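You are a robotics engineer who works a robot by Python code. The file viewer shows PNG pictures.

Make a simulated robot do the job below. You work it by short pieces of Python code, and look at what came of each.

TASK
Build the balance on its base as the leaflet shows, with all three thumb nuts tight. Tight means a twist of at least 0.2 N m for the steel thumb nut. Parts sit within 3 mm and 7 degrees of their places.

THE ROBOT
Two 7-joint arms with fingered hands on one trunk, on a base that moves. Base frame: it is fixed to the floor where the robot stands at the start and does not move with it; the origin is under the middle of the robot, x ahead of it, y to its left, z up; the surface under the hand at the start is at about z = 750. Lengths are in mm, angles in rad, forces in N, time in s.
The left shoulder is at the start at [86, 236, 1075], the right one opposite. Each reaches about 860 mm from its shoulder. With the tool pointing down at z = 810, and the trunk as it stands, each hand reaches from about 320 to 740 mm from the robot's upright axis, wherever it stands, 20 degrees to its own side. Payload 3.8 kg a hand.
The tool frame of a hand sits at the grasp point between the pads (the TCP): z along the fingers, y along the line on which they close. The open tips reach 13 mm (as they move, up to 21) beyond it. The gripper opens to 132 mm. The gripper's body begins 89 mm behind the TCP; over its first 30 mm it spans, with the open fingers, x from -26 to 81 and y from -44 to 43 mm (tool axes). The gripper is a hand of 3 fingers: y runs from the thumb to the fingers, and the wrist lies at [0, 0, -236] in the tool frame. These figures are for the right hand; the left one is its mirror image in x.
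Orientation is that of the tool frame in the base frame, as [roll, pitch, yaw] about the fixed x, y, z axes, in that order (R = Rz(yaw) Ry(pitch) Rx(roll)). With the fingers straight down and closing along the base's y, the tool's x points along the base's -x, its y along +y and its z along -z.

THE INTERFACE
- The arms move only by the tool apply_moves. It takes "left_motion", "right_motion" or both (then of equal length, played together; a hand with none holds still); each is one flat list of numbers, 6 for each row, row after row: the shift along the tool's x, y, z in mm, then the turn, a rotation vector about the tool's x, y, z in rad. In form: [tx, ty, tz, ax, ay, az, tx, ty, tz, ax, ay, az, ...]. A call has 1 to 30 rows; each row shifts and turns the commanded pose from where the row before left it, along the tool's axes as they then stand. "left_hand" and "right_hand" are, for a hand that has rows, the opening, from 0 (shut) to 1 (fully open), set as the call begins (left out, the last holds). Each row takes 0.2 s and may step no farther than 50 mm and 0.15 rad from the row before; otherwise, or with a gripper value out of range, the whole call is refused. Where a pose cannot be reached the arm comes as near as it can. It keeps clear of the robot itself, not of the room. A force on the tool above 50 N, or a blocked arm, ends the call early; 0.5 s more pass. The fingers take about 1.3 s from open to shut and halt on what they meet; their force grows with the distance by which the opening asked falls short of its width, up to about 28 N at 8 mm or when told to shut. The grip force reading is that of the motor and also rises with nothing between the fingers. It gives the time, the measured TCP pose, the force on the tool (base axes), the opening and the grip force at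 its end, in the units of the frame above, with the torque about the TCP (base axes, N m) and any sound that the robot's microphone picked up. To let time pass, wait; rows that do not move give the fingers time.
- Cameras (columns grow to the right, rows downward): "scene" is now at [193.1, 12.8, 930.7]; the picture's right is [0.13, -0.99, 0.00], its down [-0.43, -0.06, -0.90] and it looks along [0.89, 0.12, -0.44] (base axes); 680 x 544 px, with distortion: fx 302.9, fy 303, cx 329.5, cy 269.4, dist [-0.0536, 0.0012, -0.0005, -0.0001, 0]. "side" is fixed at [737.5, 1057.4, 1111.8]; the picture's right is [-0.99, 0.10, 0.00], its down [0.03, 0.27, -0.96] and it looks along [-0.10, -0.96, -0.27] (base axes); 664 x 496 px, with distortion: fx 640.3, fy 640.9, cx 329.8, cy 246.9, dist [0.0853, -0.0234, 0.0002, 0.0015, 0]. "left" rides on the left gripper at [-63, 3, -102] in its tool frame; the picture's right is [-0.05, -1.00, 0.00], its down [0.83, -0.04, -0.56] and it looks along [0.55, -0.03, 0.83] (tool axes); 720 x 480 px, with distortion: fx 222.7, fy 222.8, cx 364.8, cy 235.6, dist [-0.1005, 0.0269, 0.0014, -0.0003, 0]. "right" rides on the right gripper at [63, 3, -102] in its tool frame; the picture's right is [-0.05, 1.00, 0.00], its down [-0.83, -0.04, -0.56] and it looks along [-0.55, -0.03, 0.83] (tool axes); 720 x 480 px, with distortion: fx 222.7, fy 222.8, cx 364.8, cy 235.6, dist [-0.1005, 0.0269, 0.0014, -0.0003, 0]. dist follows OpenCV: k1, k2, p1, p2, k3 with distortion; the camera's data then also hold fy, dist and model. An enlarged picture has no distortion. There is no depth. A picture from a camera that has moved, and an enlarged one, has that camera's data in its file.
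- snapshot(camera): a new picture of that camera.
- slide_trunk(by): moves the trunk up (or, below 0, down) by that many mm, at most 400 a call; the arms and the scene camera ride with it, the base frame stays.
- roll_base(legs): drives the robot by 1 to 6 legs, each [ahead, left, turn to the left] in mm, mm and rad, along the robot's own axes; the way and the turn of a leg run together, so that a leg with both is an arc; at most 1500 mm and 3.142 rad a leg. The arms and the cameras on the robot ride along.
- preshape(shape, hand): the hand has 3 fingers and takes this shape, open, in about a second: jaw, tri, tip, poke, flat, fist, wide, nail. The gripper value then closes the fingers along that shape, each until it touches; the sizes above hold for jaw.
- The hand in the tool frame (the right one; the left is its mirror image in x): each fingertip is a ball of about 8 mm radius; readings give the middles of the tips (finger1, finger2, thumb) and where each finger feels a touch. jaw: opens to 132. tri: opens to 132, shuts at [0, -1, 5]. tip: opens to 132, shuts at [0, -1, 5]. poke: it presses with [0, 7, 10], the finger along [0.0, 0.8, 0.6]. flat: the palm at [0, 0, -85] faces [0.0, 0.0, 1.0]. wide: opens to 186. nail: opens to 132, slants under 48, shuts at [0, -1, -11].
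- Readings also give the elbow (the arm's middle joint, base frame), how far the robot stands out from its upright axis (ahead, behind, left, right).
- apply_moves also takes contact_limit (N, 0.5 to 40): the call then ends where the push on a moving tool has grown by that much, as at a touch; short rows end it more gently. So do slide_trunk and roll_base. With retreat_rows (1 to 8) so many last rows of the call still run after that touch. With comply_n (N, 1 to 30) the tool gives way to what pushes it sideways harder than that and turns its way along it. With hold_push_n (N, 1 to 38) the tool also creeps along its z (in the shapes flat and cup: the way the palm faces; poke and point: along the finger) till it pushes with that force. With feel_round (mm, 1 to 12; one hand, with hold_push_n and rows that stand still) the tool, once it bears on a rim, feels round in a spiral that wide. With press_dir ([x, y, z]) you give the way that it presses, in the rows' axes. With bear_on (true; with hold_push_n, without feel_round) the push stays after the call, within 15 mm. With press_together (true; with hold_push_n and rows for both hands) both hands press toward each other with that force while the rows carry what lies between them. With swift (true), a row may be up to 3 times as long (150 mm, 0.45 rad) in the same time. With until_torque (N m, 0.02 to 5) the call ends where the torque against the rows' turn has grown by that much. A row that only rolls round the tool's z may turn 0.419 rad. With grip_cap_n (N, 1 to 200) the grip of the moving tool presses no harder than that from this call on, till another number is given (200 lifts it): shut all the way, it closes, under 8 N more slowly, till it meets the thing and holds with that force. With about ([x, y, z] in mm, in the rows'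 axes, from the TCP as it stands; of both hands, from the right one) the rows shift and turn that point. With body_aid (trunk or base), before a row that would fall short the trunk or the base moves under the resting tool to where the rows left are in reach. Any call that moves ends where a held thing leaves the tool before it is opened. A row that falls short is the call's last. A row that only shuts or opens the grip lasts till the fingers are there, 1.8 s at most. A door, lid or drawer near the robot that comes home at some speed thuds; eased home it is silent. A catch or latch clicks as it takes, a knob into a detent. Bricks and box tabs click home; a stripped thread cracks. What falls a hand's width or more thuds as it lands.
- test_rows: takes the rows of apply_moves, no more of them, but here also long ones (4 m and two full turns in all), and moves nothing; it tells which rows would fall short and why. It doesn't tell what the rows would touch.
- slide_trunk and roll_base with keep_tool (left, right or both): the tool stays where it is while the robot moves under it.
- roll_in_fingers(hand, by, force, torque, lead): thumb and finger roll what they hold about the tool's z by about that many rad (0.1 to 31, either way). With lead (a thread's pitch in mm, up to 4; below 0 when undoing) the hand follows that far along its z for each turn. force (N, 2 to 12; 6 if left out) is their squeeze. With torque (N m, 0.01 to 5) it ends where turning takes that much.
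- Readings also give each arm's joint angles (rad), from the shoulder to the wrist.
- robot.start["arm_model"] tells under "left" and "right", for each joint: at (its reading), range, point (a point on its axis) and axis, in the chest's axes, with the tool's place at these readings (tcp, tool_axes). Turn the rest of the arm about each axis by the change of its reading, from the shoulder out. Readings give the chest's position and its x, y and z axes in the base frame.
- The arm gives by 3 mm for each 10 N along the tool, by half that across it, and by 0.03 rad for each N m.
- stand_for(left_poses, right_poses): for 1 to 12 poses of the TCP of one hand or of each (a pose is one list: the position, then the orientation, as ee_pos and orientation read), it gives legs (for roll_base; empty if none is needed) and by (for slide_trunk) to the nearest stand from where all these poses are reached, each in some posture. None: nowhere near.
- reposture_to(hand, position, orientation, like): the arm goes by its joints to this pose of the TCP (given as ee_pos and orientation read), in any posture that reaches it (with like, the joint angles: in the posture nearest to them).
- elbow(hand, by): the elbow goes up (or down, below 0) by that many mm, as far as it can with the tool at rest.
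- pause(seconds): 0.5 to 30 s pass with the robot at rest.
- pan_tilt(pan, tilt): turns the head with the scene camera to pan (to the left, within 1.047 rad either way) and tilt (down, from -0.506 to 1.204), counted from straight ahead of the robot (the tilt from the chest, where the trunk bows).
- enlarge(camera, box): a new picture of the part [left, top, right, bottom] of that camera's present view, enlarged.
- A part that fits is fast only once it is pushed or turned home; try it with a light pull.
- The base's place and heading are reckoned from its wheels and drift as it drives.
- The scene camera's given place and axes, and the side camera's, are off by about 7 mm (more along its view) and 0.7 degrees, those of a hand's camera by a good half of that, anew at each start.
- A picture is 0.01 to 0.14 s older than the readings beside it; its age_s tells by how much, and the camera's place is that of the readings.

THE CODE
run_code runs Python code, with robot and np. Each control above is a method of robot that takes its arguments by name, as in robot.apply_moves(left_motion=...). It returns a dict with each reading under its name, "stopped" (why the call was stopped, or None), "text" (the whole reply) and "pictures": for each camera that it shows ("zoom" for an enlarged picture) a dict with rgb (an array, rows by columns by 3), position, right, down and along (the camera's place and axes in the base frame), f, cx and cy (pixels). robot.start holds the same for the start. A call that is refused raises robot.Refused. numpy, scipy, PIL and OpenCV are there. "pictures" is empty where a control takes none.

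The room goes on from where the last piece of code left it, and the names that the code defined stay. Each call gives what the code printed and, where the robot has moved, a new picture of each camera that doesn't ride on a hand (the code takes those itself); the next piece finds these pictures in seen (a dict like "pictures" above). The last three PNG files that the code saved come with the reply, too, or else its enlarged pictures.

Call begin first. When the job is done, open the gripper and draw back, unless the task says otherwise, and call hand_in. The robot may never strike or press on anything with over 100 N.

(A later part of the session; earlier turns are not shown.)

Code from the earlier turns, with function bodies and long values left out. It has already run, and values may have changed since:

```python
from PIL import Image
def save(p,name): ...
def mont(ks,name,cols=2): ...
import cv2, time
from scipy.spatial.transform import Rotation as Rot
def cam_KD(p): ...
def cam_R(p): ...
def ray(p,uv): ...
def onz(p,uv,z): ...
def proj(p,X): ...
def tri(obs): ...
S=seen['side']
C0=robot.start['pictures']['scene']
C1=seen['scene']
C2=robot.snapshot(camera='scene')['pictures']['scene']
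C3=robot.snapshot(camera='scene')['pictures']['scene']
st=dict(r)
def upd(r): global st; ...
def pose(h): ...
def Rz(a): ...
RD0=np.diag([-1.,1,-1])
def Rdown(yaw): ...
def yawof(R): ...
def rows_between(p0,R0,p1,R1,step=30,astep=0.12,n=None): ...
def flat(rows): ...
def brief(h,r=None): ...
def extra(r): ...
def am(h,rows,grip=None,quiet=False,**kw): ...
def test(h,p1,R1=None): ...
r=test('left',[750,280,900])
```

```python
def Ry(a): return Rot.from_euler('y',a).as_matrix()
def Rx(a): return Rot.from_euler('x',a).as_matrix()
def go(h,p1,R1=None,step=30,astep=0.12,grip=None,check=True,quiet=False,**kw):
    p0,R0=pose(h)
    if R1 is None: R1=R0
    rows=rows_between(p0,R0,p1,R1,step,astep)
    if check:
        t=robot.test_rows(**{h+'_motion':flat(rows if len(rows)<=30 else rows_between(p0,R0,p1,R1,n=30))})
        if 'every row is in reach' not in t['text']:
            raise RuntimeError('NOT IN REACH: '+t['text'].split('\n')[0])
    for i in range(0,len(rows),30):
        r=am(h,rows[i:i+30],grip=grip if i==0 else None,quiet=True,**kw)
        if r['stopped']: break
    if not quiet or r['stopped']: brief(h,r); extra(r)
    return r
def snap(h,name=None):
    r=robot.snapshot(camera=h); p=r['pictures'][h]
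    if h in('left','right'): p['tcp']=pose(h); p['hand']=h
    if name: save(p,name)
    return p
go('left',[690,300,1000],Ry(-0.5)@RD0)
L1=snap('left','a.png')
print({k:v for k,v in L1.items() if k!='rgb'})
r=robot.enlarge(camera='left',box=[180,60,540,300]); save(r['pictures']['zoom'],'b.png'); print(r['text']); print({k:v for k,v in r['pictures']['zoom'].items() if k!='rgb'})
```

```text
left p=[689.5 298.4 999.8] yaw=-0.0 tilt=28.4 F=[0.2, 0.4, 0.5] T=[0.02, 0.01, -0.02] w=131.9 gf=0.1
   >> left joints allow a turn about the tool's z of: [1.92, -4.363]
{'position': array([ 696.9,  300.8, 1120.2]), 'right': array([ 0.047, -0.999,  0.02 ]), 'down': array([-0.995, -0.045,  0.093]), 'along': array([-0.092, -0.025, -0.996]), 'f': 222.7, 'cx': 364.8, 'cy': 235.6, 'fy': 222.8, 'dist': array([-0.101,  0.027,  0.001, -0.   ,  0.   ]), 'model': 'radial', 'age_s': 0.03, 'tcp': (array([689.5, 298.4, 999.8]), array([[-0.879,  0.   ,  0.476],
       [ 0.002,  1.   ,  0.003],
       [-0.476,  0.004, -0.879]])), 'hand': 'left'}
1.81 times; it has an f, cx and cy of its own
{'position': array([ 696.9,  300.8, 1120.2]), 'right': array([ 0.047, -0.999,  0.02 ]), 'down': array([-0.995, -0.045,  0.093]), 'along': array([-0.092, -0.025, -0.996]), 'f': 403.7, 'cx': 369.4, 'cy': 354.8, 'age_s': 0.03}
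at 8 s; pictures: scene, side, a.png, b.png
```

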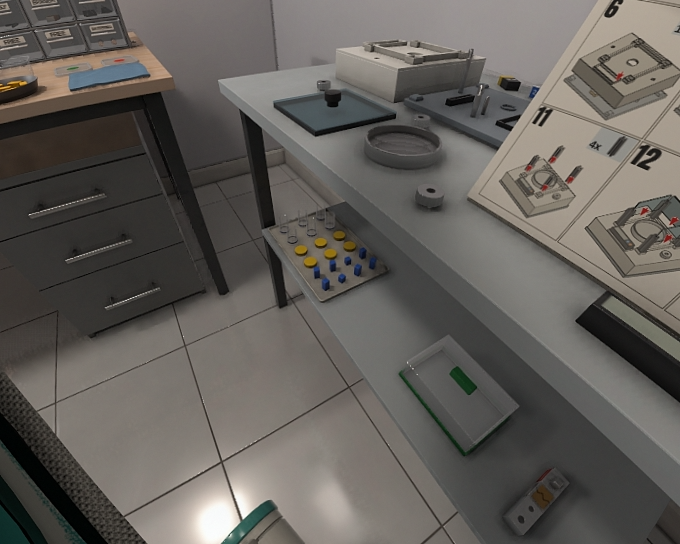

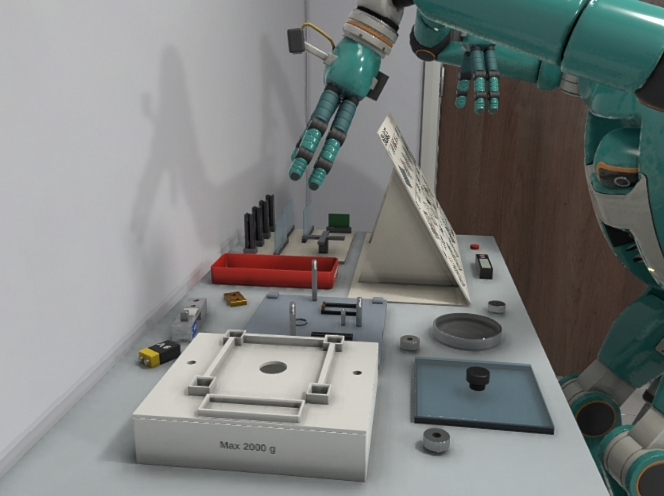

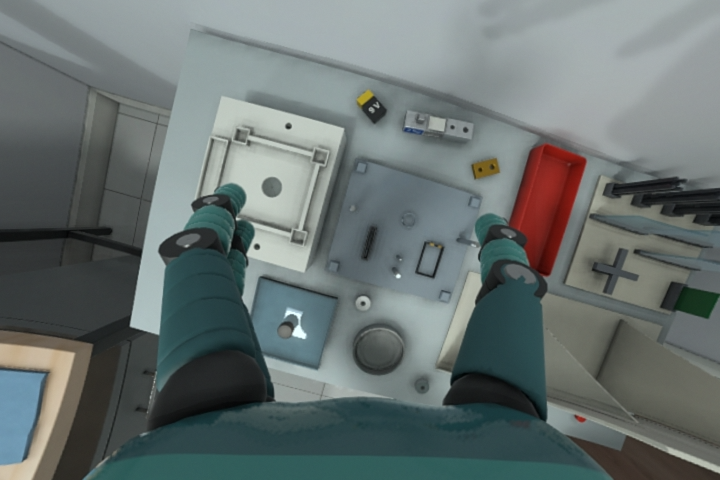

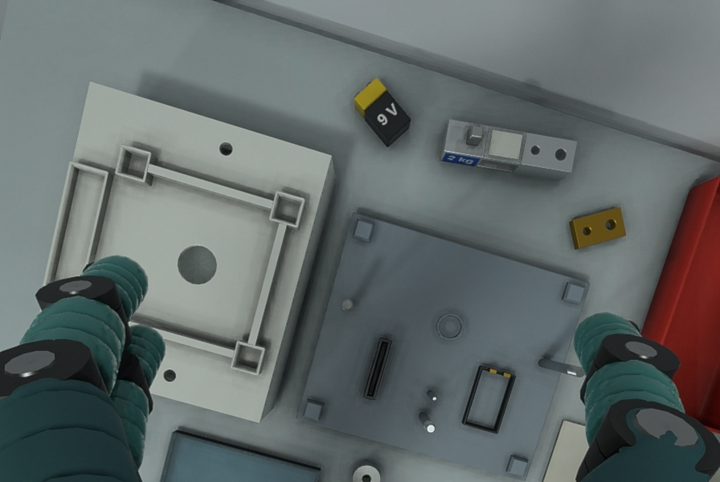

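```python
Z=r['pictures']['zoom']
for n,uv,z in [('plBL',(357,210),758),('plBR',(590,281),758),('plFL',(301,420),758),('ring',(450,326),760),('hsTL',(90,83),800),('hsTR',(333,156),800),('hsBR',(262,422),800),('hole',(197,264),800),('bat',(383,112),767),('lc1',(447,135),770),('lc2',(575,155),770),('brass',(598,227),757)]:
    print(n,onz(Z,uv,z))
for n,uv,z in [('tBL',(192,30),750),('tFL',(131,326),750),('tB2',(620,167),750),('tF2',(420,401),750),('lid',(288,328),780),('nutA',(362,302),760),('nutB',(422,383),760),('pan',(379,350),765),('cross',(616,270),775),('pcb',(697,300),780),('post1',(612,189),755),('tray',(548,207),770),('otherbench',(92,347),750)]:
    print(n,onz(L1,uv,z))
print(st['text'])
```

```text
plBL [789.46  308.555 758.   ]
plBR [738.605  97.438 758.   ]
plFL [600.894 351.335 758.   ]
ring [692.619 221.079 760.   ]
hsTL [859.605 508.817 800.   ]
hsTR [817.63  327.629 800.   ]
hsBR [609.08  376.685 800.   ]
hole [731.705 429.443 800.   ]
bat [867.497 290.246 767.   ]
lc1 [850.899 236.198 770.   ]
lc2 [840.882 127.216 770.   ]
brass [786.235  94.358 757.   ]
tBL [992.669 593.984 750.   ]
tFL [474.699 719.391 750.   ]
tB2 [ 810.879 -170.265  750.   ]
tF2 [349.98  170.933 750.   ]
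lid [508.865 410.33  780.   ]
nutA [551.194 291.3   760.   ]
nutB [397.953 174.455 760.   ]
pan [466.771 258.09  765.   ]
cross [ 624.399 -159.6    775.   ]
pcb [ 579.162 -300.501  780.   ]
post1 [ 769.387 -154.276  755.   ]
tray [727.527 -16.044 770.   ]
otherbench [430.81  793.797 750.   ]
clock: 8.2
left_ee_pos: [689.5, 298.4, 999.8]
left_orientation: [3.137, 0.496, 3.139]
left_force: [0.2, 0.4, 0.5]
left_torque: [0.02, 0.01, -0.02]
left_grip_width: 131.9
left_grip_force: 0.1
left_shape: jaw
left_fingertips: [[-12.1, 74.3, 4.7], [12.1, 73.9, 5.6], [-0.7, -74.4, 4.0]]
left_joint angles: [1.731, 1.164, -0.836, 1.403, -1.894, 1.501, -0.979]
left_elbow: [331.2, 442.5, 1109.6]
right_ee_pos: [360.6, -94.6, 1043.6]
right_orientation: [3.141, 0.0, 3.141]
right_force: [-0.5, 0.8, -0.3]
right_torque: [-0.01, 0.0, 0.0]
right_grip_width: 131.7
right_grip_force: 0.0
right_shape: jaw
right_fingertips: [[11.5, 74.0, 5.9], [-12.4, 74.1, 5.5], [0.3, -75.3, 3.2]]
right_joint angles: [2.005, 0.963, -0.812, 2.108, 1.995, -1.932, 0.14]
right_elbow: [369.0, -369.9, 1162.0]
left joints allow a turn about the tool's z of: [1.92, -4.363]
trunk travel left (down, up): [-375.0, 107.0]
robot x, y, heading: [-3.9, -0.2, 0.002]
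stands out: [714.0, 280.0, 514.0, 441.0]
chest position: [37.5, -1.2, 1091.3]
chest axes: [[0.9061, 0.0, -0.4231], [0.0, 1.0, 0.0], [0.4231, 0.0, 0.9061]]
head pan, tilt: [0.799, 0.799]
at 8 s; pictures: none, as the robot has not moved
```

```python
BY=np.radians(-13.2)
def W(u,v,z): return Rz(BY)@np.array([u,v,z],float)
def B(p): return Rz(-BY)@np.array(p,float)
def P6(p,R): return [float(x) for x in p]+[float(x) for x in Rot.from_matrix(R).as_euler('xyz')]
def sf(**k):
    try:
        r=robot.stand_for(**k); print(r['text'].replace('\n',' | '))
        return r
    except robot.Refused as e: print('refused',e)
sf(left_poses=[P6(W(778,481,760),Rdown(BY)),P6(W(778,481,860),Rdown(BY)),P6(W(600,371,800),Rdown(BY))])
sf(left_poses=[P6(W(782,370,760),Rdown(BY+1.57)),P6(W(782,370,860),Rdown(BY+1.57)),P6(W(600,371,800),Rdown(BY))])
sf(right_poses=[P6(W(784,25,820),Rdown(BY)),P6(W(784,25,900),Rdown(BY)),P6(W(600,371,900),Rdown(BY))])
sf(right_poses=[P6(W(784,-130,820),Rdown(BY)),P6(W(784,-130,900),Rdown(BY))])
sf(right_poses=[P6(W(357,-101,760),Rdown(BY)),P6(W(357,-101,900),Rdown(BY))])
r=robot.enlarge(camera='side',box=[500,250,664,496]); save(r['pictures']['zoom'],'b.png')
```

```text
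legs: [[225.0, 300.0, 0.0], [0.0, 0.0, -0.524]] | by: 0.0
legs: [[150.0, 75.0, 0.0], [0.0, 0.0, -0.524]] | by: 0.0
legs: [[150.0, 150.0, 0.0], [0.0, 0.0, 0.262]] | by: 0.0
legs: [[150.0, 75.0, 0.0], [0.0, 0.0, 0.262]] | by: 0.0
legs: [] | by: 0.0
at 8 s; pictures: scene, side, b.png
```

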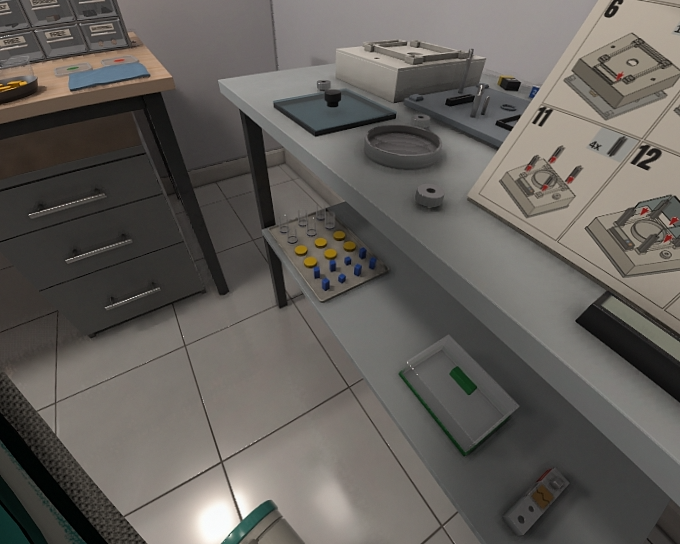

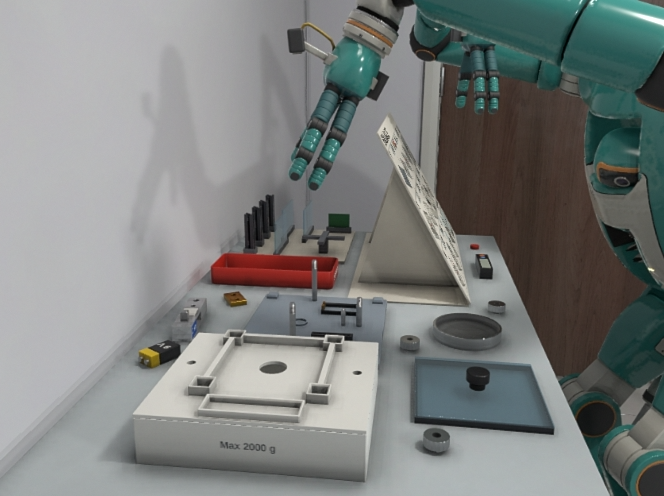

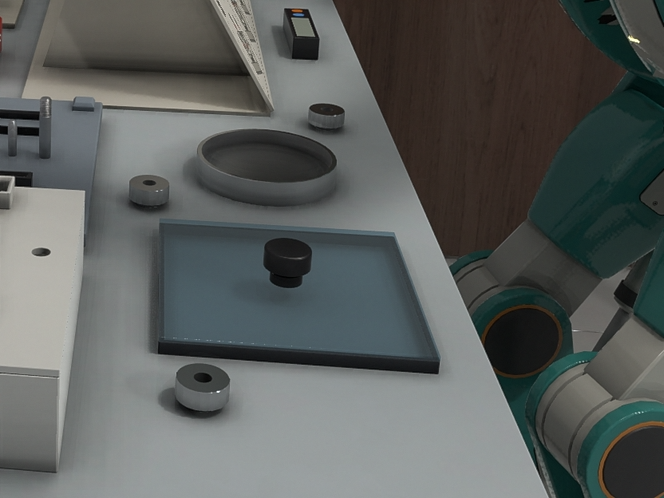

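```python
Z=r['pictures']['zoom']
def onu(p,uv,u):
    d=ray(p,uv)[0]; o=np.array(p['position'],float); n=W(1,0,0)
    return o+d*(u-o@n)/(d@n)
def ony(p,uv,y):
    d=ray(p,uv)[0]; o=np.array(p['position'],float)
    return o+d*(y-o[1])/d[1]
for uv in [(432,425),(152,292),(80,316)]: print('leg foot',B(onz(C3,uv,0)))
for u in (330,360,400):
    print(u,[B(onu(C3,uv,u)) for uv in [(78,220),(490,405)]])
for y in (60,110,160): print('left knee',ony(Z,(527,420),y),ony(Z,(640,470),y))
for y in (-60,-110): print('right knee',ony(Z,(450,270),y),ony(Z,(520,340),y))
for z in (350,400,450,500): print(z,onz(C3,(250,462),z),onz(C3,(425,497),z))
for y in (0,50): print('chest', ony(seen['side'],(586,170),y), ony(seen['side'],(615,270),y), ony(seen['side'],(645,300),y))
```

```text
leg foot [ 343.428 -161.339    0.   ]
leg foot [342.471 794.215   0.   ]
leg foot [168.618 954.547   0.   ]
330 [array([330.  , 758.51, 388.37]), array([ 330.   , -147.439,  376.013])]
360 [array([360.   , 882.781, 301.447]), array([ 360.   , -182.663,  286.915])]
400 [array([ 400.   , 1048.477,  185.55 ]), array([ 400.   , -229.627,  168.117])]
left knee [136.005  60.    408.048] [ 18.003  60.    346.416]
left knee [166.158 110.    443.327] [ 54.072 110.    384.785]
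left knee [196.312 160.    478.606] [ 90.14  160.    423.154]
right knee [163.267 -60.    498.371] [ 81.922 -60.    416.412]
right knee [ 137.572 -110.     470.922] [  52.587 -110.     385.296]
350 [139.371 131.672 350.   ] [ 146.673 -130.407  350.   ]
400 [142.005 120.69  400.   ] [ 148.62  -116.762  400.   ]
450 [144.638 109.708 450.   ] [ 150.568 -103.117  450.   ]
500 [147.272  98.726 500.   ] [152.516 -89.473 500.   ]
chest [185.851   0.    934.349] [111.681   0.    751.967] [ 48.574   0.    692.495]
chest [211.936  50.    942.74 ] [141.273  50.    768.982] [ 81.15   50.    712.322]
at 8 s; pictures: none, as the robot has not moved
```

```python
go('left',[450,300,1080],RD0)
go('right',[340,-200,1090],RD0)
def base(): return np.array(st['robot x, y, heading'],float)
def drive_to(u,v,relyaw,via=None,**kw):
    # bench coordinates; straight legs, then turn
    x,y,h=base(); legs=[]
    pts=(via or [])+[(u,v,relyaw)]
    for (uu,vv,ry) in pts:
        t=W(uu,vv,0); d=Rz(-h)@np.array([t[0]-x,t[1]-y,0])
        if np.linalg.norm(d)>3: legs.append([float(d[0]),float(d[1]),0.0])
        x,y=t[0],t[1]
        if ry is not None and abs(BY+ry-h)>0.005:
            legs.append([0.0,0.0,float(BY+ry-h)]); h=BY+ry
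    r=upd(robot.roll_base(legs=legs,**kw))
    b=base(); print('base',B([b[0],b[1],0])[:2],'rel heading',np.degrees(b[2]-BY),r['stopped']); extra(r)
    return r
r=drive_to(70,230,np.radians(-15),via=[(-4,0,0),(20,230,None)])
upd(robot.pan_tilt(pan=0.5,tilt=0.5)); brief('left'); brief('right')
```

```text
left p=[ 451.6  302.2 1077.8] yaw=0.3 tilt=0.2 F=[-0.7, -0.2, 0.4] T=[0.0, 0.05, -0.01] w=131.9 gf=0.0
   >> left joints allow a turn about the tool's z of: [2.269, -3.665]
right p=[ 338.8 -200.  1090. ] yaw=-0.0 tilt=0.2 F=[-0.3, -0.2, -0.4] T=[0.03, 0.01, 0.01] w=131.7 gf=0.0
   >> right joints allow a turn about the tool's z of: [3.316, -2.793]
base [ 73.431 228.197] rel heading -15.619777095080408 None
left p=[ 668.7  252.6 1078.5] yaw=-28.6 tilt=0.2 F=[0.5, 0.0, 0.5] T=[0.0, -0.02, -0.03] w=131.9 gf=0.2
right p=[ 328.7 -132.9 1088.3] yaw=-29.0 tilt=0.1 F=[0.0, 0.2, 0.3] T=[0.01, -0.01, -0.01] w=131.7 gf=0.0
at 18 s; pictures: scene, side
```

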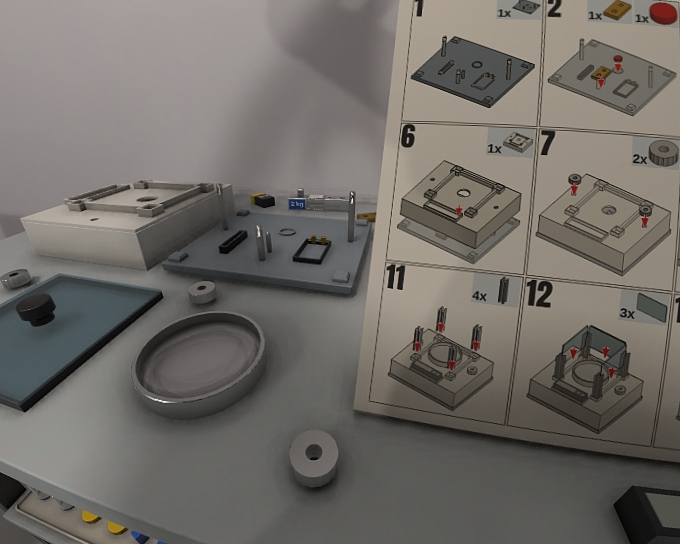

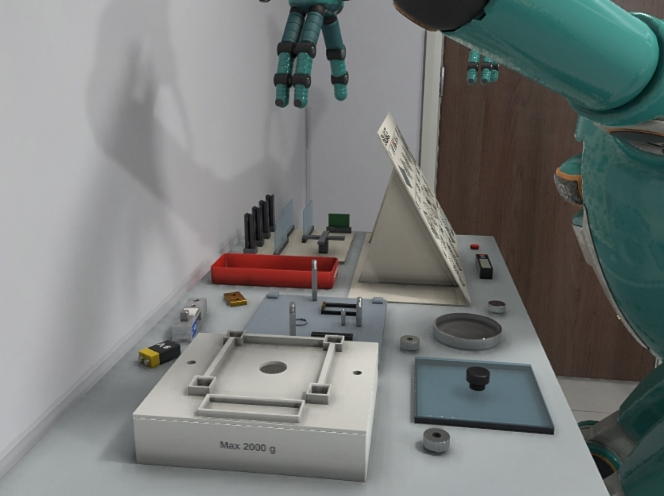

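```python
AMD=robot.start['arm_model']
def fk(h,q=None):
    m=AMD[h]; q=np.array(st[h+'_joint angles'] if q is None else q)
    T=np.eye(4); pts=[]
    for i in range(7):
        pt=np.array(m['point'][i]); ax=np.array(m['axis'][i]); ax=ax/np.linalg.norm(ax)
        pts.append((T@np.r_[pt,1])[:3])
        R=Rot.from_rotvec(ax*(q[i]-m['at'][i])).as_matrix(); A=np.eye(4); A[:3,:3]=R; A[:3,3]=pt-R@pt
        T=T@A
    pts.append((T@np.r_[m['tcp'],1])[:3])
    Rc=np.array(st['chest axes']).T; pc=np.array(st['chest position'])
    return np.array([pc+Rc@p for p in pts])
print(fk('left')[[1,3,5,7]],st['left_elbow'],st['left_ee_pos'])
def goB(h,u,v,z,yaw=None,R=None,**kw):
    if R is None: R=pose(h)[1] if yaw is None else Rdown(BY+np.radians(yaw))
    return go(h,W(u,v,z),R,**kw)
def briefB(h):
    p,R=pose(h); print(h,'B',B(p).round(2),'yaw',round(np.degrees(yawof(R)-BY),2),'tilt',round(np.degrees(np.arccos(np.clip(-R[2,2],-1,1))),2),'F',st[h+'_force'],'w',st[h+'_grip_width'],'gf',st[h+'_grip_force'])
def zoom(h,X=None,uv=None,half=60,full=None,name=None):
    # enlarged picture round a world point
    if uv is None:
        full=full or snap(h); uv=proj(full,X)
    Wd,Ht={'left':(720,480),'right':(720,480),'scene':(680,544),'side':(664,496)}[h]
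    hw=half; hh=half*Ht/Wd
    cx=float(np.clip(uv[0],hw,Wd-hw)); cy=float(np.clip(uv[1],hh,Ht-hh))
    p=robot.enlarge(camera=h,box=[int(round(cx-hw)),int(round(cy-hh)),int(round(cx+hw)),int(round(cy+hh))])['pictures']['zoom']
    if h in('left','right'): p['tcp']=pose(h); p['hand']=h
    if name: save(p,name)
    return p
goB('left',600,480,960,0)
goB('left',600,480,890,0)
f=snap('left','a.png'); briefB('left')
z=zoom('left',uv=(360,160),half=180,name='b.png')
```

```text
[[ 317.252  367.132 1084.77 ]
 [ 589.41   510.268 1186.065]
 [ 668.819  252.091 1314.648]
 [ 669.102  251.826 1078.302]] [590.2, 512.5, 1187.5] [668.7, 252.6, 1078.5]
left p=[694.4 331.  959.3] yaw=-13.3 tilt=0.3 F=[-0.5, 0.6, -0.2] T=[0.0, 0.01, 0.02] w=131.9 gf=0.0
   >> left joints allow a turn about the tool's z of: [2.269, -3.665]
left p=[695.3 329.3 889.4] yaw=-13.4 tilt=0.3 F=[-1.0, 0.1, -0.1] T=[-0.03, -0.01, 0.0] w=131.9 gf=0.0
   >> left joints allow a turn about the tool's z of: [2.269, -3.665]
left B [601.73 479.37 889.4 ] yaw -0.18 tilt 0.27 F [-1.0, 0.1, -0.1] w 131.9 gf 0.0
at 20 s; pictures: scene, side, a.png, b.png
```

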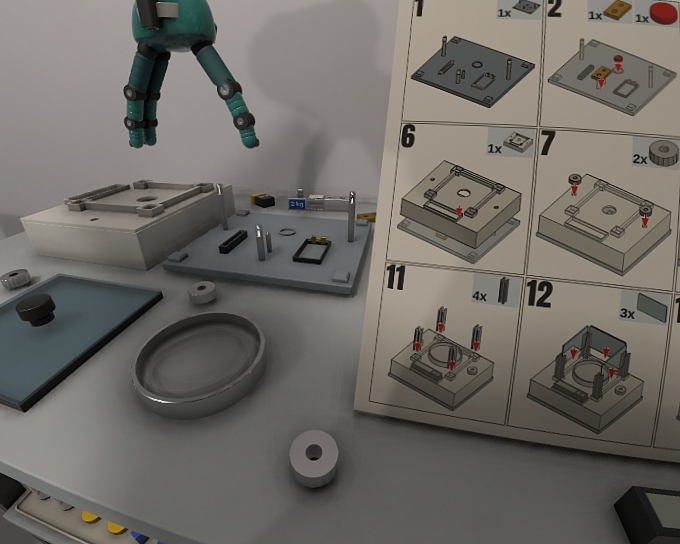

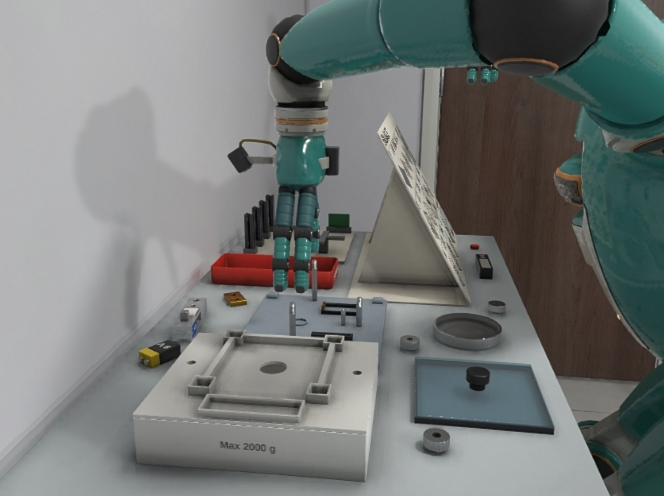

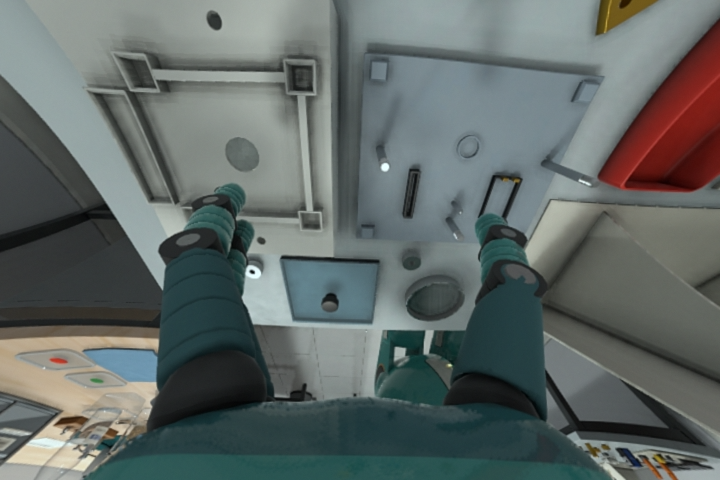

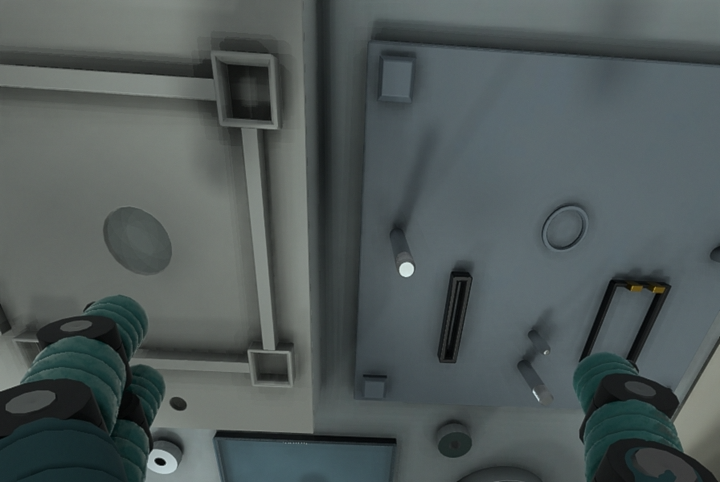

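```python
LM={'H1':onz(f,(214,20),800),'H2':onz(f,(261,240),800),'H0':onz(f,(242,154),800),'RG':onz(f,(468,146),760),'NA':onz(f,(411,260),762)}
for k in LM: print(k,B(LM[k]))
def visible(uv):
    x,y=uv
    if not(40<x<680 and 25<y<385): return False
    if 150<x<275 and y>172: return False
    if 440<x<555 and y>205: return False
    return True
def collect(h,LM,store,half=45):
    f=snap(h); v={'full':f,'tiles':{}}
    for k,X in LM.items():
        uv=proj(f,X)
        vis=visible(uv if h=='left' else (720-uv[0],uv[1]))
        if vis: v['tiles'][k]=zoom(h,uv=uv,half=half)
    store.append(v); print(len(store)-1,list(v['tiles']))
VL=[]
collect('left',LM,VL)
def Rt(yaw,tilt=0,roll=0): return Rdown(BY+np.radians(yaw))@Ry(np.radians(tilt))@Rx(np.radians(roll))
for (u,v,z,yaw,tilt,roll) in [(640,500,890,0,-25,0),(600,500,890,-45,0,0),(600,520,890,-90,0,0),(600,480,890,45,0,0),(600,480,890,90,0,0),(600,480,890,135,0,0),(600,480,890,180,0,0)]:
    try:
        goB('left',u,v,z,R=Rt(yaw,tilt,roll),quiet=True); briefB('left'); collect('left',LM,VL)
    except RuntimeError as e: print(yaw,e)
```

```text
H1 [704.261 584.759 800.   ]
H2 [524.243 585.982 800.   ]
H0 [614.82  585.244 800.   ]
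RG [623.918 373.083 760.   ]
NA [473.566 408.86  762.   ]
0 ['H0', 'RG', 'NA']
left B [638.69 498.31 891.4 ] yaw 0.15 tilt 25.04 F [0.0, 0.1, 0.4] w 131.9 gf 0.1
1 ['H1', 'NA']
left B [599.06 500.83 890.4 ] yaw -44.93 tilt 0.12 F [0.4, 0.1, -0.3] w 131.9 gf 0.0
2 ['H1', 'H2', 'H0', 'RG', 'NA']
left B [601.49 521.12 888.2 ] yaw -90.25 tilt 0.11 F [0.3, 0.0, 0.2] w 131.9 gf 0.1
3 ['H2', 'H0', 'NA']
left B [599.29 478.39 891.1 ] yaw 45.26 tilt 0.19 F [1.4, 0.9, -0.5] w 131.9 gf 0.1
4 ['H2', 'H0', 'RG', 'NA']
left B [599.94 480.9  890.3 ] yaw 89.95 tilt 0.23 F [-1.0, -0.7, -0.3] w 131.9 gf 0.0
5 ['H1', 'RG']
left B [601.87 480.12 889.2 ] yaw 134.93 tilt 0.23 F [-0.4, 0.7, -0.9] w 131.9 gf 0.0
6 ['H1', 'H0', 'RG', 'NA']
left B [598.56 479.76 890.2 ] yaw 180.02 tilt 0.55 F [-1.0, -1.0, 0.5] w 131.9 gf 0.0
7 ['H2', 'H0']
at 35 s; pictures: scene, side, 102_zoom.png, 106_zoom.png, 107_zoom.png
```

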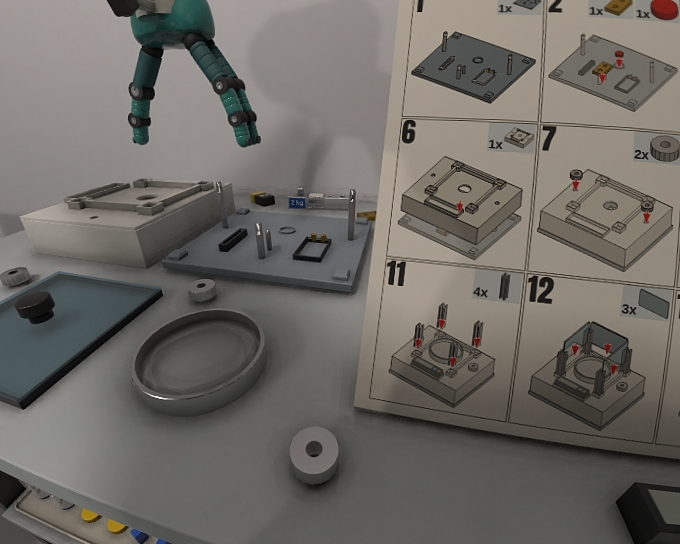

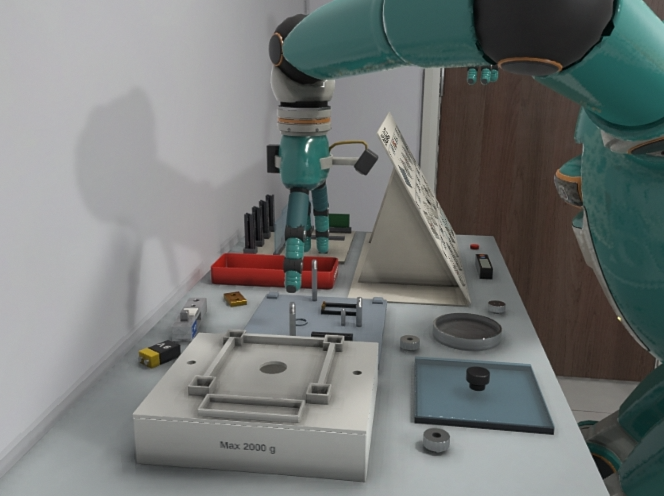

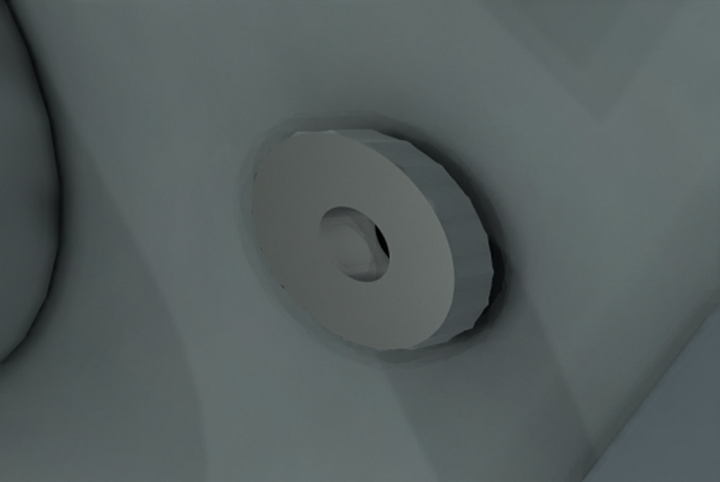

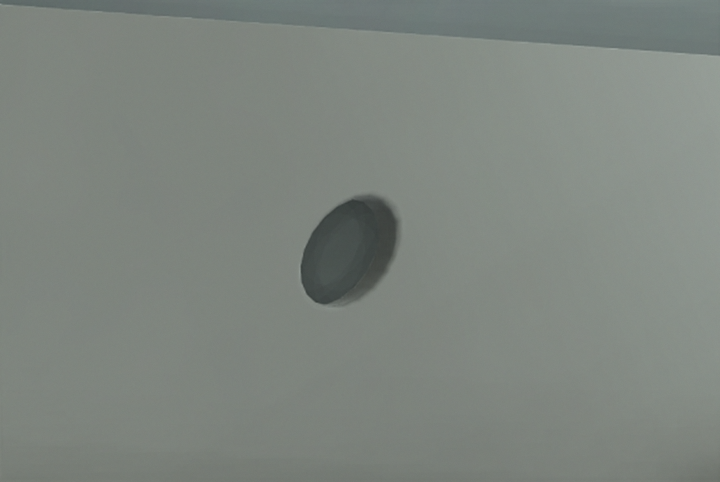

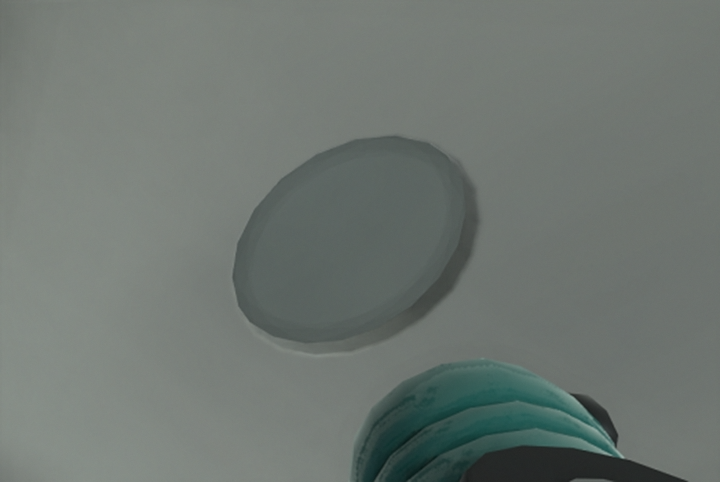

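```python
from scipy.optimize import least_squares
from scipy.ndimage import map_coordinates, gaussian_filter
MOUNT={}   # hand -> 6 numbers (shift in tool mm, rotvec in tool)
def nominal_mount(p):
    t,R=p['tcp']
    return R.T@(np.array(p['position'])-t), cam_R(p)@R
NOM={}
def nom_from(h,pics):
    ts=[];Rs=[]
    for p in pics:
        a,b=nominal_mount(p); ts.append(a); Rs.append(b)
    M=np.mean(Rs,0); U,_,Vt=np.linalg.svd(M); NOM[h]=(np.mean(ts,0),U@Vt); print(NOM[h],np.std(ts,0),np.std(Rs,0).max())
nom_from('left',[v['full'] for v in VL])
def cal(p,m=None):
    # picture with the camera's place recomputed from the TCP reading and the calibrated mount
    if 'tcp' not in p: return p
    h=p['hand']; m=MOUNT.get(h,np.zeros(6)) if m is None else m
    t,R=p['tcp']; t0,R0=NOM[h]
    q=dict(p); q['position']=t+R@(t0+m[:3])
    Rc=R0@Rot.from_rotvec(m[3:6]).as_matrix().T@R.T
    q['right'],q['down'],q['along']=Rc
    return q
def ortho(p,c,half,res=0.1,z=None,yaw=None):
    # top view; picture up = +u of the bench, picture right = -v
    yaw=BY if yaw is None else yaw
    hv,hu=(half,half) if np.isscalar(half) else half
    a=np.arange(-hv,hv,res)+res/2; b=np.arange(-hu,hu,res)+res/2
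    A,Bq=np.meshgrid(a,b)
    X=np.array(c,float)+np.stack([-Bq,-A,0*A],-1).reshape(-1,3)@Rz(yaw).T
    if z is not None: X[:,2]=z
    uv=proj(p,X).reshape(len(b),len(a),2).astype(np.float32)
    return cv2.remap(p['rgb'],uv[...,0],uv[...,1],cv2.INTER_LINEAR)
def stretch(im,lo=0.5,hi=99.5):
    m=im[im.sum(-1)>0]
    if len(m)==0: return im
    a,b=np.percentile(m,[lo,hi]); return np.clip((im.astype(float)-a)*255/max(b-a,1),0,255).astype(np.uint8)
def sheet(V,LM,name,half=18,res=0.22):
    rows=[]
    for k in LM:
        row=[]
        for v in V:
            n=len(np.arange(-half,half,res))
            if k in v['tiles']:
                im=stretch(ortho(cal(v['tiles'][k]),LM[k],half,res)).copy(); cv2.drawMarker(im,(n//2,n//2),(255,0,0),cv2.MARKER_CROSS,10,1)
            else: im=np.zeros((n,n,3),np.uint8)
            row.append(im)
        rows.append(np.hstack(row))
    Image.fromarray(np.vstack(rows)).save(name)
sheet(VL,LM,'a.png')
```

```text
(array([ -62.971,    3.193, -102.672]), array([[-0.052, -0.999, -0.   ],
       [ 0.831, -0.043, -0.555],
       [ 0.555, -0.029,  0.832]])) [0.977 0.514 0.559] 0.0017093040881914882
at 35 s; pictures: a.png
```

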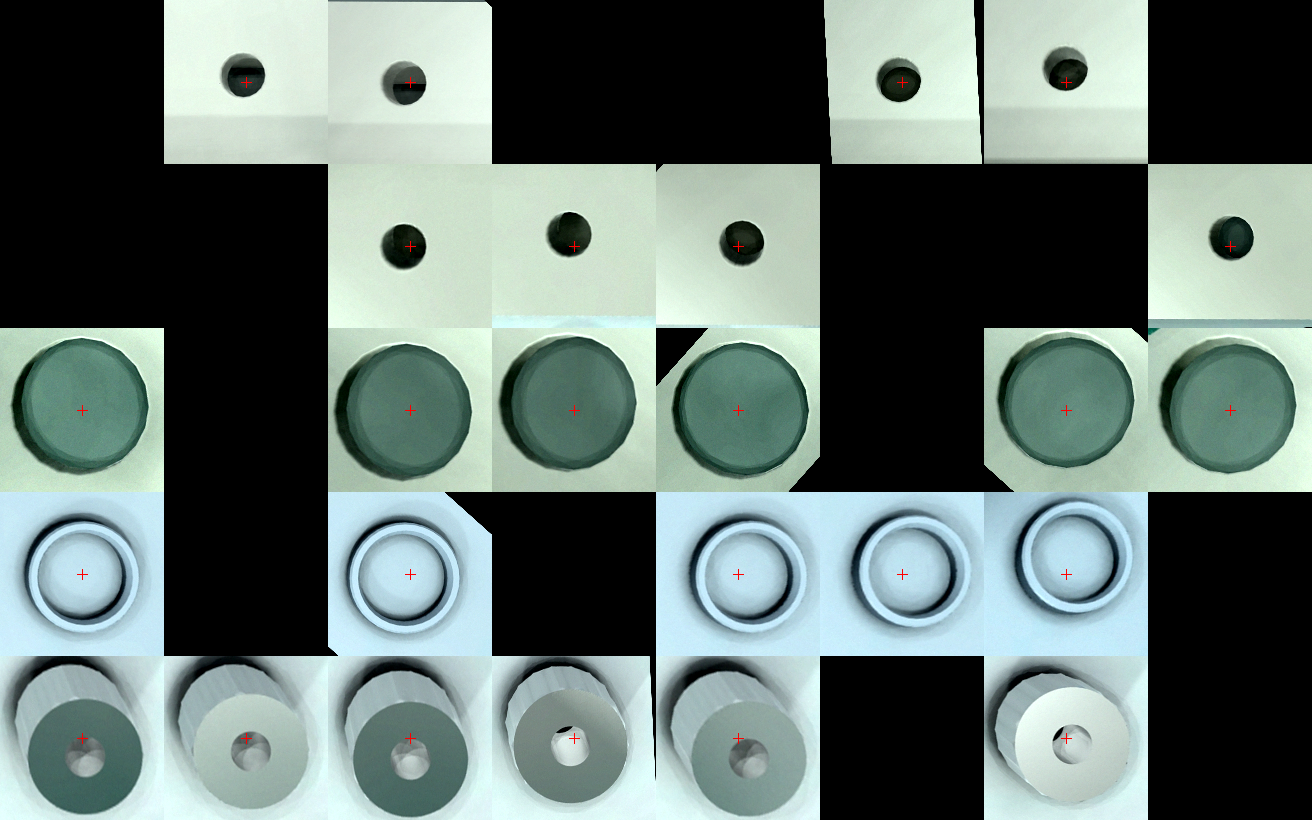

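```python
for v in VL:
    a,b=nominal_mount(v['full']); print(a, [np.round(np.array(t['position'])-v['full']['position'],1).tolist() for t in v['tiles'].values()][-1])
r=robot.snapshot(camera='left'); print(r.keys(), r['text'])
print(st['left_ee_pos'],st['left_orientation'])
for i in range(3):
    r=upd(robot.pause(seconds=0.5)); p=snap('left'); print(st['left_ee_pos'],st['left_orientation'],nominal_mount(p)[0],p['position'])
Image.new('RGB',(8,8)).save('a.png')
```

```text
[ -61.62     2.575 -103.861] [0.0, 0.0, 0.0]
[ -62.761    3.997 -102.257] [0.0, 0.0, 0.0]
[ -64.214    2.987 -102.73 ] [0.0, 0.0, 0.0]
[ -62.878    2.617 -102.641] [0.0, 0.0, 0.0]
[ -63.931    3.968 -102.102] [0.0, 0.0, 0.0]
[ -61.331    3.332 -103.208] [0.0, 0.0, 0.0]
[ -63.53     2.887 -102.245] [0.0, 0.0, 0.0]
[ -63.505    3.181 -102.328] [0.0, 0.0, 0.0]
dict_keys(['stopped', 'text', 'taken', 'pictures']) taken
[692.3, 330.4, 890.2] [3.135, -0.007, -0.23]
[692.2, 330.4, 890.1] [3.137, -0.006, -0.232] [ -63.218    3.009 -101.468] [629.5 342.6 991.2]
[692.3, 330.4, 890.0] [3.137, -0.006, -0.234] [ -63.31     3.16  -101.468] [629.5 342.6 991.1]
[692.3, 330.4, 890.1] [3.137, -0.006, -0.234] [ -63.31     3.16  -101.468] [629.5 342.6 991.2]
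at 36 s; pictures: scene, side, a.png
```

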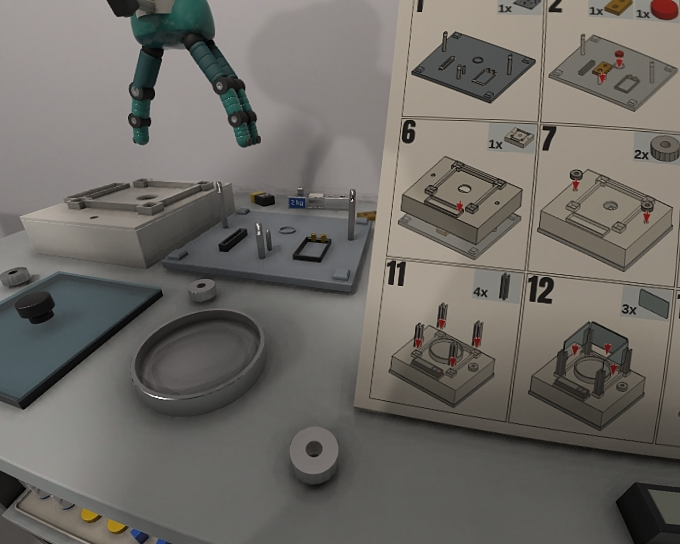

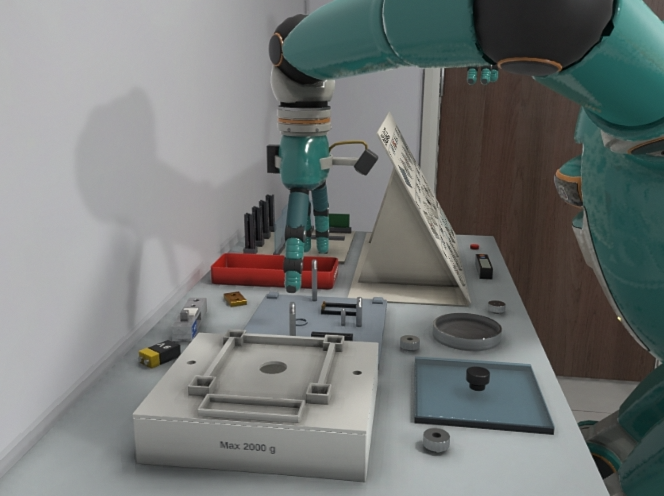

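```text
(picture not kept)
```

```python
def circfit(im,res,radii,search=6,rtol=0.5,sig=1.0,cap=None):
    # centre (du,dv offsets in picture axes, mm) of concentric circles in an ortho picture
    g=gaussian_filter(im.astype(float),(sig,sig,0))
    gy,gx=np.gradient(g,axis=(0,1))
    n=im.shape[0]; c0=np.array([im.shape[1],im.shape[0]])/2-0.5
    th=np.linspace(0,2*np.pi,120,endpoint=False); cs,sn=np.cos(th),np.sin(th)
    mag=np.sqrt((gx**2+gy**2).sum(-1)); cap=cap or np.percentile(mag,97)
    def score(cx,cy,rs):
        s=0
        for r in rs:
            x=c0[0]+(cx+r*cs)/res; y=c0[1]+(cy+r*sn)/res
            x=x.astype(np.float32)[None]; y=y.astype(np.float32)[None]
            a=cv2.remap(gx32,x,y,cv2.INTER_LINEAR)[0]*cs[:,None]+cv2.remap(gy32,x,y,cv2.INTER_LINEAR)[0]*sn[:,None]
            s+=np.sqrt(np.linalg.norm(a,axis=1)/cap).mean()
        return s/len(rs)
    gx32=gx.astype(np.float32); gy32=gy.astype(np.float32)
    best=max((score(x,y,radii),x,y) for x in np.arange(-search,search+.01,0.25) for y in np.arange(-search,search+.01,0.25))
    from scipy.optimize import minimize
    o=minimize(lambda t:-score(t[0],t[1],np.array(radii)+np.clip(t[2:],-rtol,rtol)),np.r_[best[1:],np.zeros(len(radii))],method='Nelder-Mead',options=dict(initial_simplex=np.r_[best[1:],np.zeros(len(radii))]+np.vstack([np.zeros(2+len(radii)),0.2*np.eye(2+len(radii))]),xatol=0.005,fatol=1e-5))
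    return o.x[:2],np.array(radii)+np.clip(o.x[2:],-rtol,rtol),-o.fun
def findcirc(p,X,radii,search=6,res=0.1,draw=None,rtol=0.5):
    half=max(radii)+search+2
    im=ortho(p,X,half,res)
    c,rs,s=circfit(im,res,radii,search,rtol,sig=0.15/res)
    Xn=np.array(X,float)+Rz(BY)@np.array([-c[1],-c[0],0])
    if draw is not None:
        d=stretch(im).copy()
        for r_ in rs:
            for a in np.linspace(0,2*np.pi,24,endpoint=False):
                cv2.circle(d,(int(round(d.shape[1]/2-0.5+(c[0]+r_*np.cos(a))/res)),int(round(d.shape[0]/2-0.5+(c[1]+r_*np.sin(a))/res))),1,(255,0,0),-1)
        draw.append(cv2.resize(d,(200,200),interpolation=cv2.INTER_AREA))
    return Xn,rs,s
RAD={'H1':[4.8],'H2':[4.8],'H0':[15.0],'RG':[10.2,12.1],'NA':[4.3,12.6]}
def measure(V,LM):
    obs=[];dr=[]
    for i,v in enumerate(V):
        for k,t in v['tiles'].items():
            Xn,rs,s=findcirc(t,LM[k],RAD[k],draw=dr)
            obs.append((i,k,proj(t,Xn),t)); print(i,k,B(Xn).round(2),rs.round(2),round(s,2))
    return obs,dr
obsL,dr=measure(VL,LM)
def mont(ims,name,cols=2):
    h=max(i.shape[0] for i in ims); w=max(i.shape[1] for i in ims)
    rows=(len(ims)+cols-1)//cols
    M=np.zeros((h*rows,w*cols,3),np.uint8)
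    for n,i in enumerate(ims):
        M[(n//cols)*h:(n//cols)*h+i.shape[0],(n%cols)*w:(n%cols)*w+i.shape[1]]=i
    Image.fromarray(M).save(name)
mont(dr,'a.png',7)
```

```text
0 H0 [613.89 585.21 800.  ] [15.01] 1.55
0 RG [621.89 370.99 760.  ] [10.53 12.19] 0.93
0 NA [467.3  406.52 762.  ] [ 4.43 12.71] 0.95
1 H1 [705.93 586.22 800.  ] [4.8] 1.48
1 NA [471.02 409.51 762.  ] [ 4.39 12.62] 1.03
2 H1 [705.29 584.62 800.  ] [4.83] 1.45
2 H2 [525.56 586.17 800.  ] [4.89] 1.42
2 H0 [615.69 585.43 800.  ] [14.96] 1.52
2 RG [623.83 372.88 760.  ] [10.47 12.12] 0.9
2 NA [469.87 407.89 762.  ] [ 4.41 12.63] 1.05
3 H2 [525.97 587.09 800.  ] [4.87] 1.46
3 H0 [615.59 586.96 800.  ] [14.99] 1.51
3 NA [471.56 409.62 762.  ] [ 4.35 12.51] 0.89
4 H2 [524.95 586.2  800.  ] [4.86] 1.51
4 H0 [614.61 585.77 800.  ] [14.88] 1.18
4 RG [623.15 371.68 760.  ] [10.48 12.16] 0.89
4 NA [469.05 407.89 762.  ] [ 4.39 12.63] 0.95
5 H1 [704.64 583.86 800.  ] [4.83] 1.49
5 RG [624.63 367.78 760.  ] [10.57 12.28] 0.86
6 H1 [706.91 585.01 800.  ] [4.82] 1.45
6 H0 [616.96 585.4  800.  ] [14.89] 1.15
6 RG [627.72 370.81 760.  ] [10.47 12.18] 0.89
6 NA [472.31 407.91 762.  ] [ 4.39 12.59] 1.08
7 H2 [525.25 585.87 800.  ] [4.84] 1.56
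7 H0 [614.99 585.84 800.  ] [14.93] 1.33
at 36 s; pictures: a.png
```

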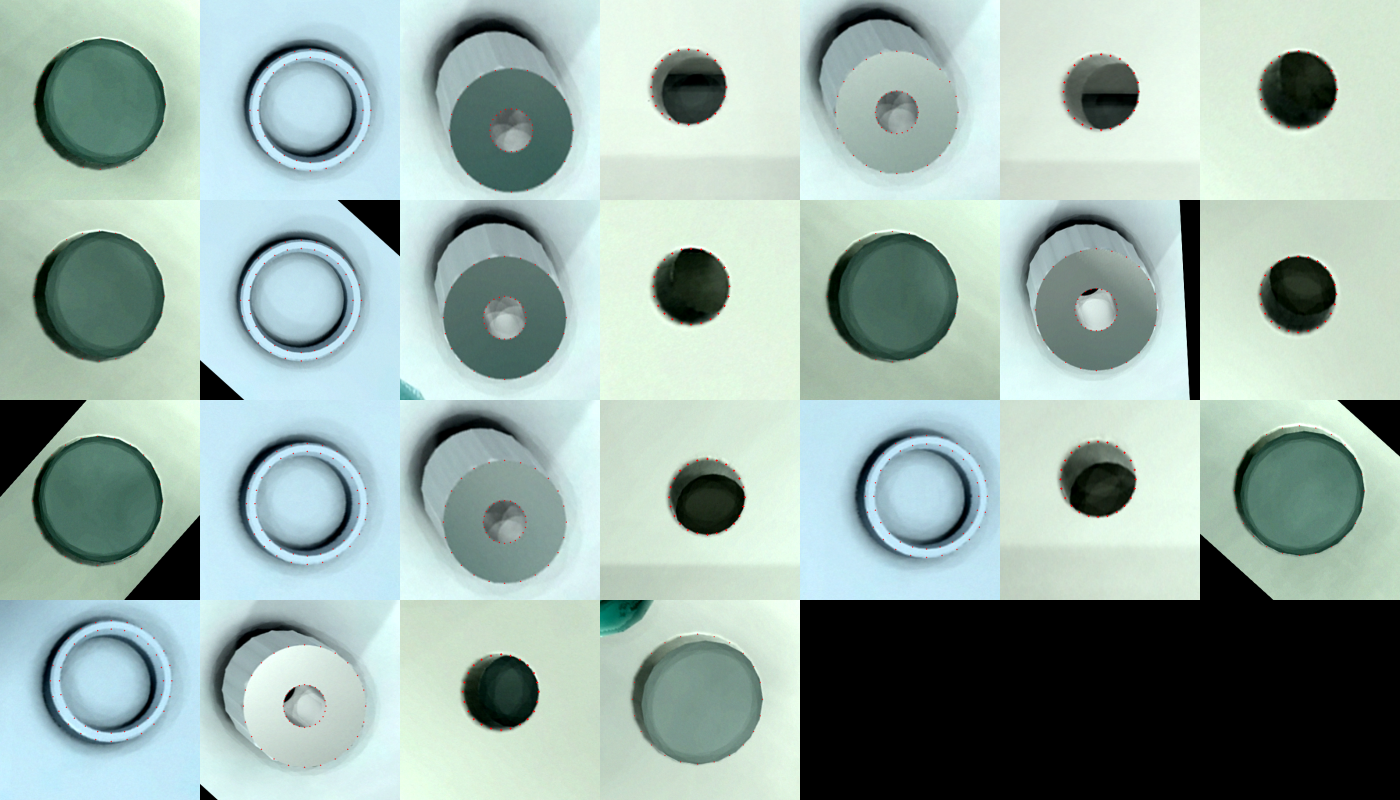

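```python
def calc(p,m):
    # correction applied to the camera's own reported place (camera axes)
    q=dict(p); Rc=cam_R(p); U,_,Vt=np.linalg.svd(Rc); Rc=U@Vt
    q['position']=np.array(p['position'])+Rc.T@m[:3]
    q['right'],q['down'],q['along']=Rot.from_rotvec(m[3:6]).as_matrix()@Rc
    return q
def bundle(obs,LM,fn,verbose=True):
    keys=[k for k in LM if any(o[1]==k for o in obs)]
    def res(x):
        m=x[:6]; out=[]
        for i,k,uv,t in obs:
            X=x[6+3*keys.index(k):9+3*keys.index(k)]; q=fn(t,m)
            dist=(X-q['position'])@q['along']
            out+=list((proj(q,X)-uv)*dist/t['f'])
        return np.r_[out,m[:3]/4*0.1,m[3:]/0.007*0.1]
    x0=np.r_[np.zeros(6),np.concatenate([LM[k] for k in keys])]
    o=least_squares(res,x0,x_scale=np.r_[1,1,1,.005,.005,.005,np.ones(len(x0)-6)])
    r_=o.fun[:-6]; s=np.sqrt((r_**2).sum()/(len(r_)-len(x0)))
    cov=np.linalg.inv(o.jac.T@o.jac)*s*s
    print('rms',s.round(3),'mount',o.x[:3],np.degrees(o.x[3:6]),'sd',np.sqrt(np.diag(cov))[:3],np.degrees(np.sqrt(np.diag(cov))[3:6]))
    P={k:o.x[6+3*j:9+3*j] for j,k in enumerate(keys)}
    for k in keys: print(' ',k,B(P[k]))
    if verbose: print([(i,k,np.round(r_[2*j:2*j+2],2).tolist()) for j,(i,k,_,_) in enumerate(obs)])
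    return o.x[:6],P
mA,PA=bundle(obsL,LM,cal,False)
mB,PB=bundle(obsL,LM,calc)
```

```text
rms 0.597 mount [-0.54  -1.26  -4.436] [-0.226 -0.246  0.317] sd [1.072 0.877 1.364] [0.172 0.18  0.27 ]
  H1 [705.93  585.671 803.7  ]
  H2 [525.39  587.038 802.595]
  H0 [616.283 586.354 802.619]
  RG [624.171 374.356 768.183]
  NA [470.434 408.744 765.953]
rms 0.924 mount [ 0.879  2.074 -3.175] [-0.267  0.018  0.468] sd [1.374 2.031 1.752] [0.279 0.357 0.348]
  H1 [705.262 586.033 802.67 ]
  H2 [523.478 587.283 800.237]
  H0 [614.639 586.442 802.334]
  RG [625.366 374.308 768.442]
  NA [471.854 407.466 765.996]
[(0, 'H0', [-0.75, -1.03]), (0, 'RG', [-0.51, -0.82]), (0, 'NA', [-1.16, -1.43]), (1, 'H1', [0.6, -0.29]), (1, 'NA', [0.64, 0.53]), (2, 'H1', [0.11, 0.7]), (2, 'H2', [-0.33, 0.44]), (2, 'H0', [-0.0, 1.02]), (2, 'RG', [-0.15, 0.81]), (2, 'NA', [-0.84, 0.9]), (3, 'H2', [0.69, -0.04]), (3, 'H0', [0.25, -0.25]), (3, 'NA', [0.83, -0.39]), (4, 'H2', [0.48, -0.43]), (4, 'H0', [0.43, 0.38]), (4, 'RG', [1.19, 1.18]), (4, 'NA', [1.05, 0.04]), (5, 'H1', [0.73, -0.45]), (5, 'RG', [0.64, -0.88]), (6, 'H1', [-0.83, -0.03]), (6, 'H0', [-0.95, -1.1]), (6, 'RG', [-1.19, -0.01]), (6, 'NA', [-0.23, 0.12]), (7, 'H2', [-0.17, 0.06]), (7, 'H0', [-0.52, 1.0])]
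at 36 s; pictures: none, as the robot has not moved
```

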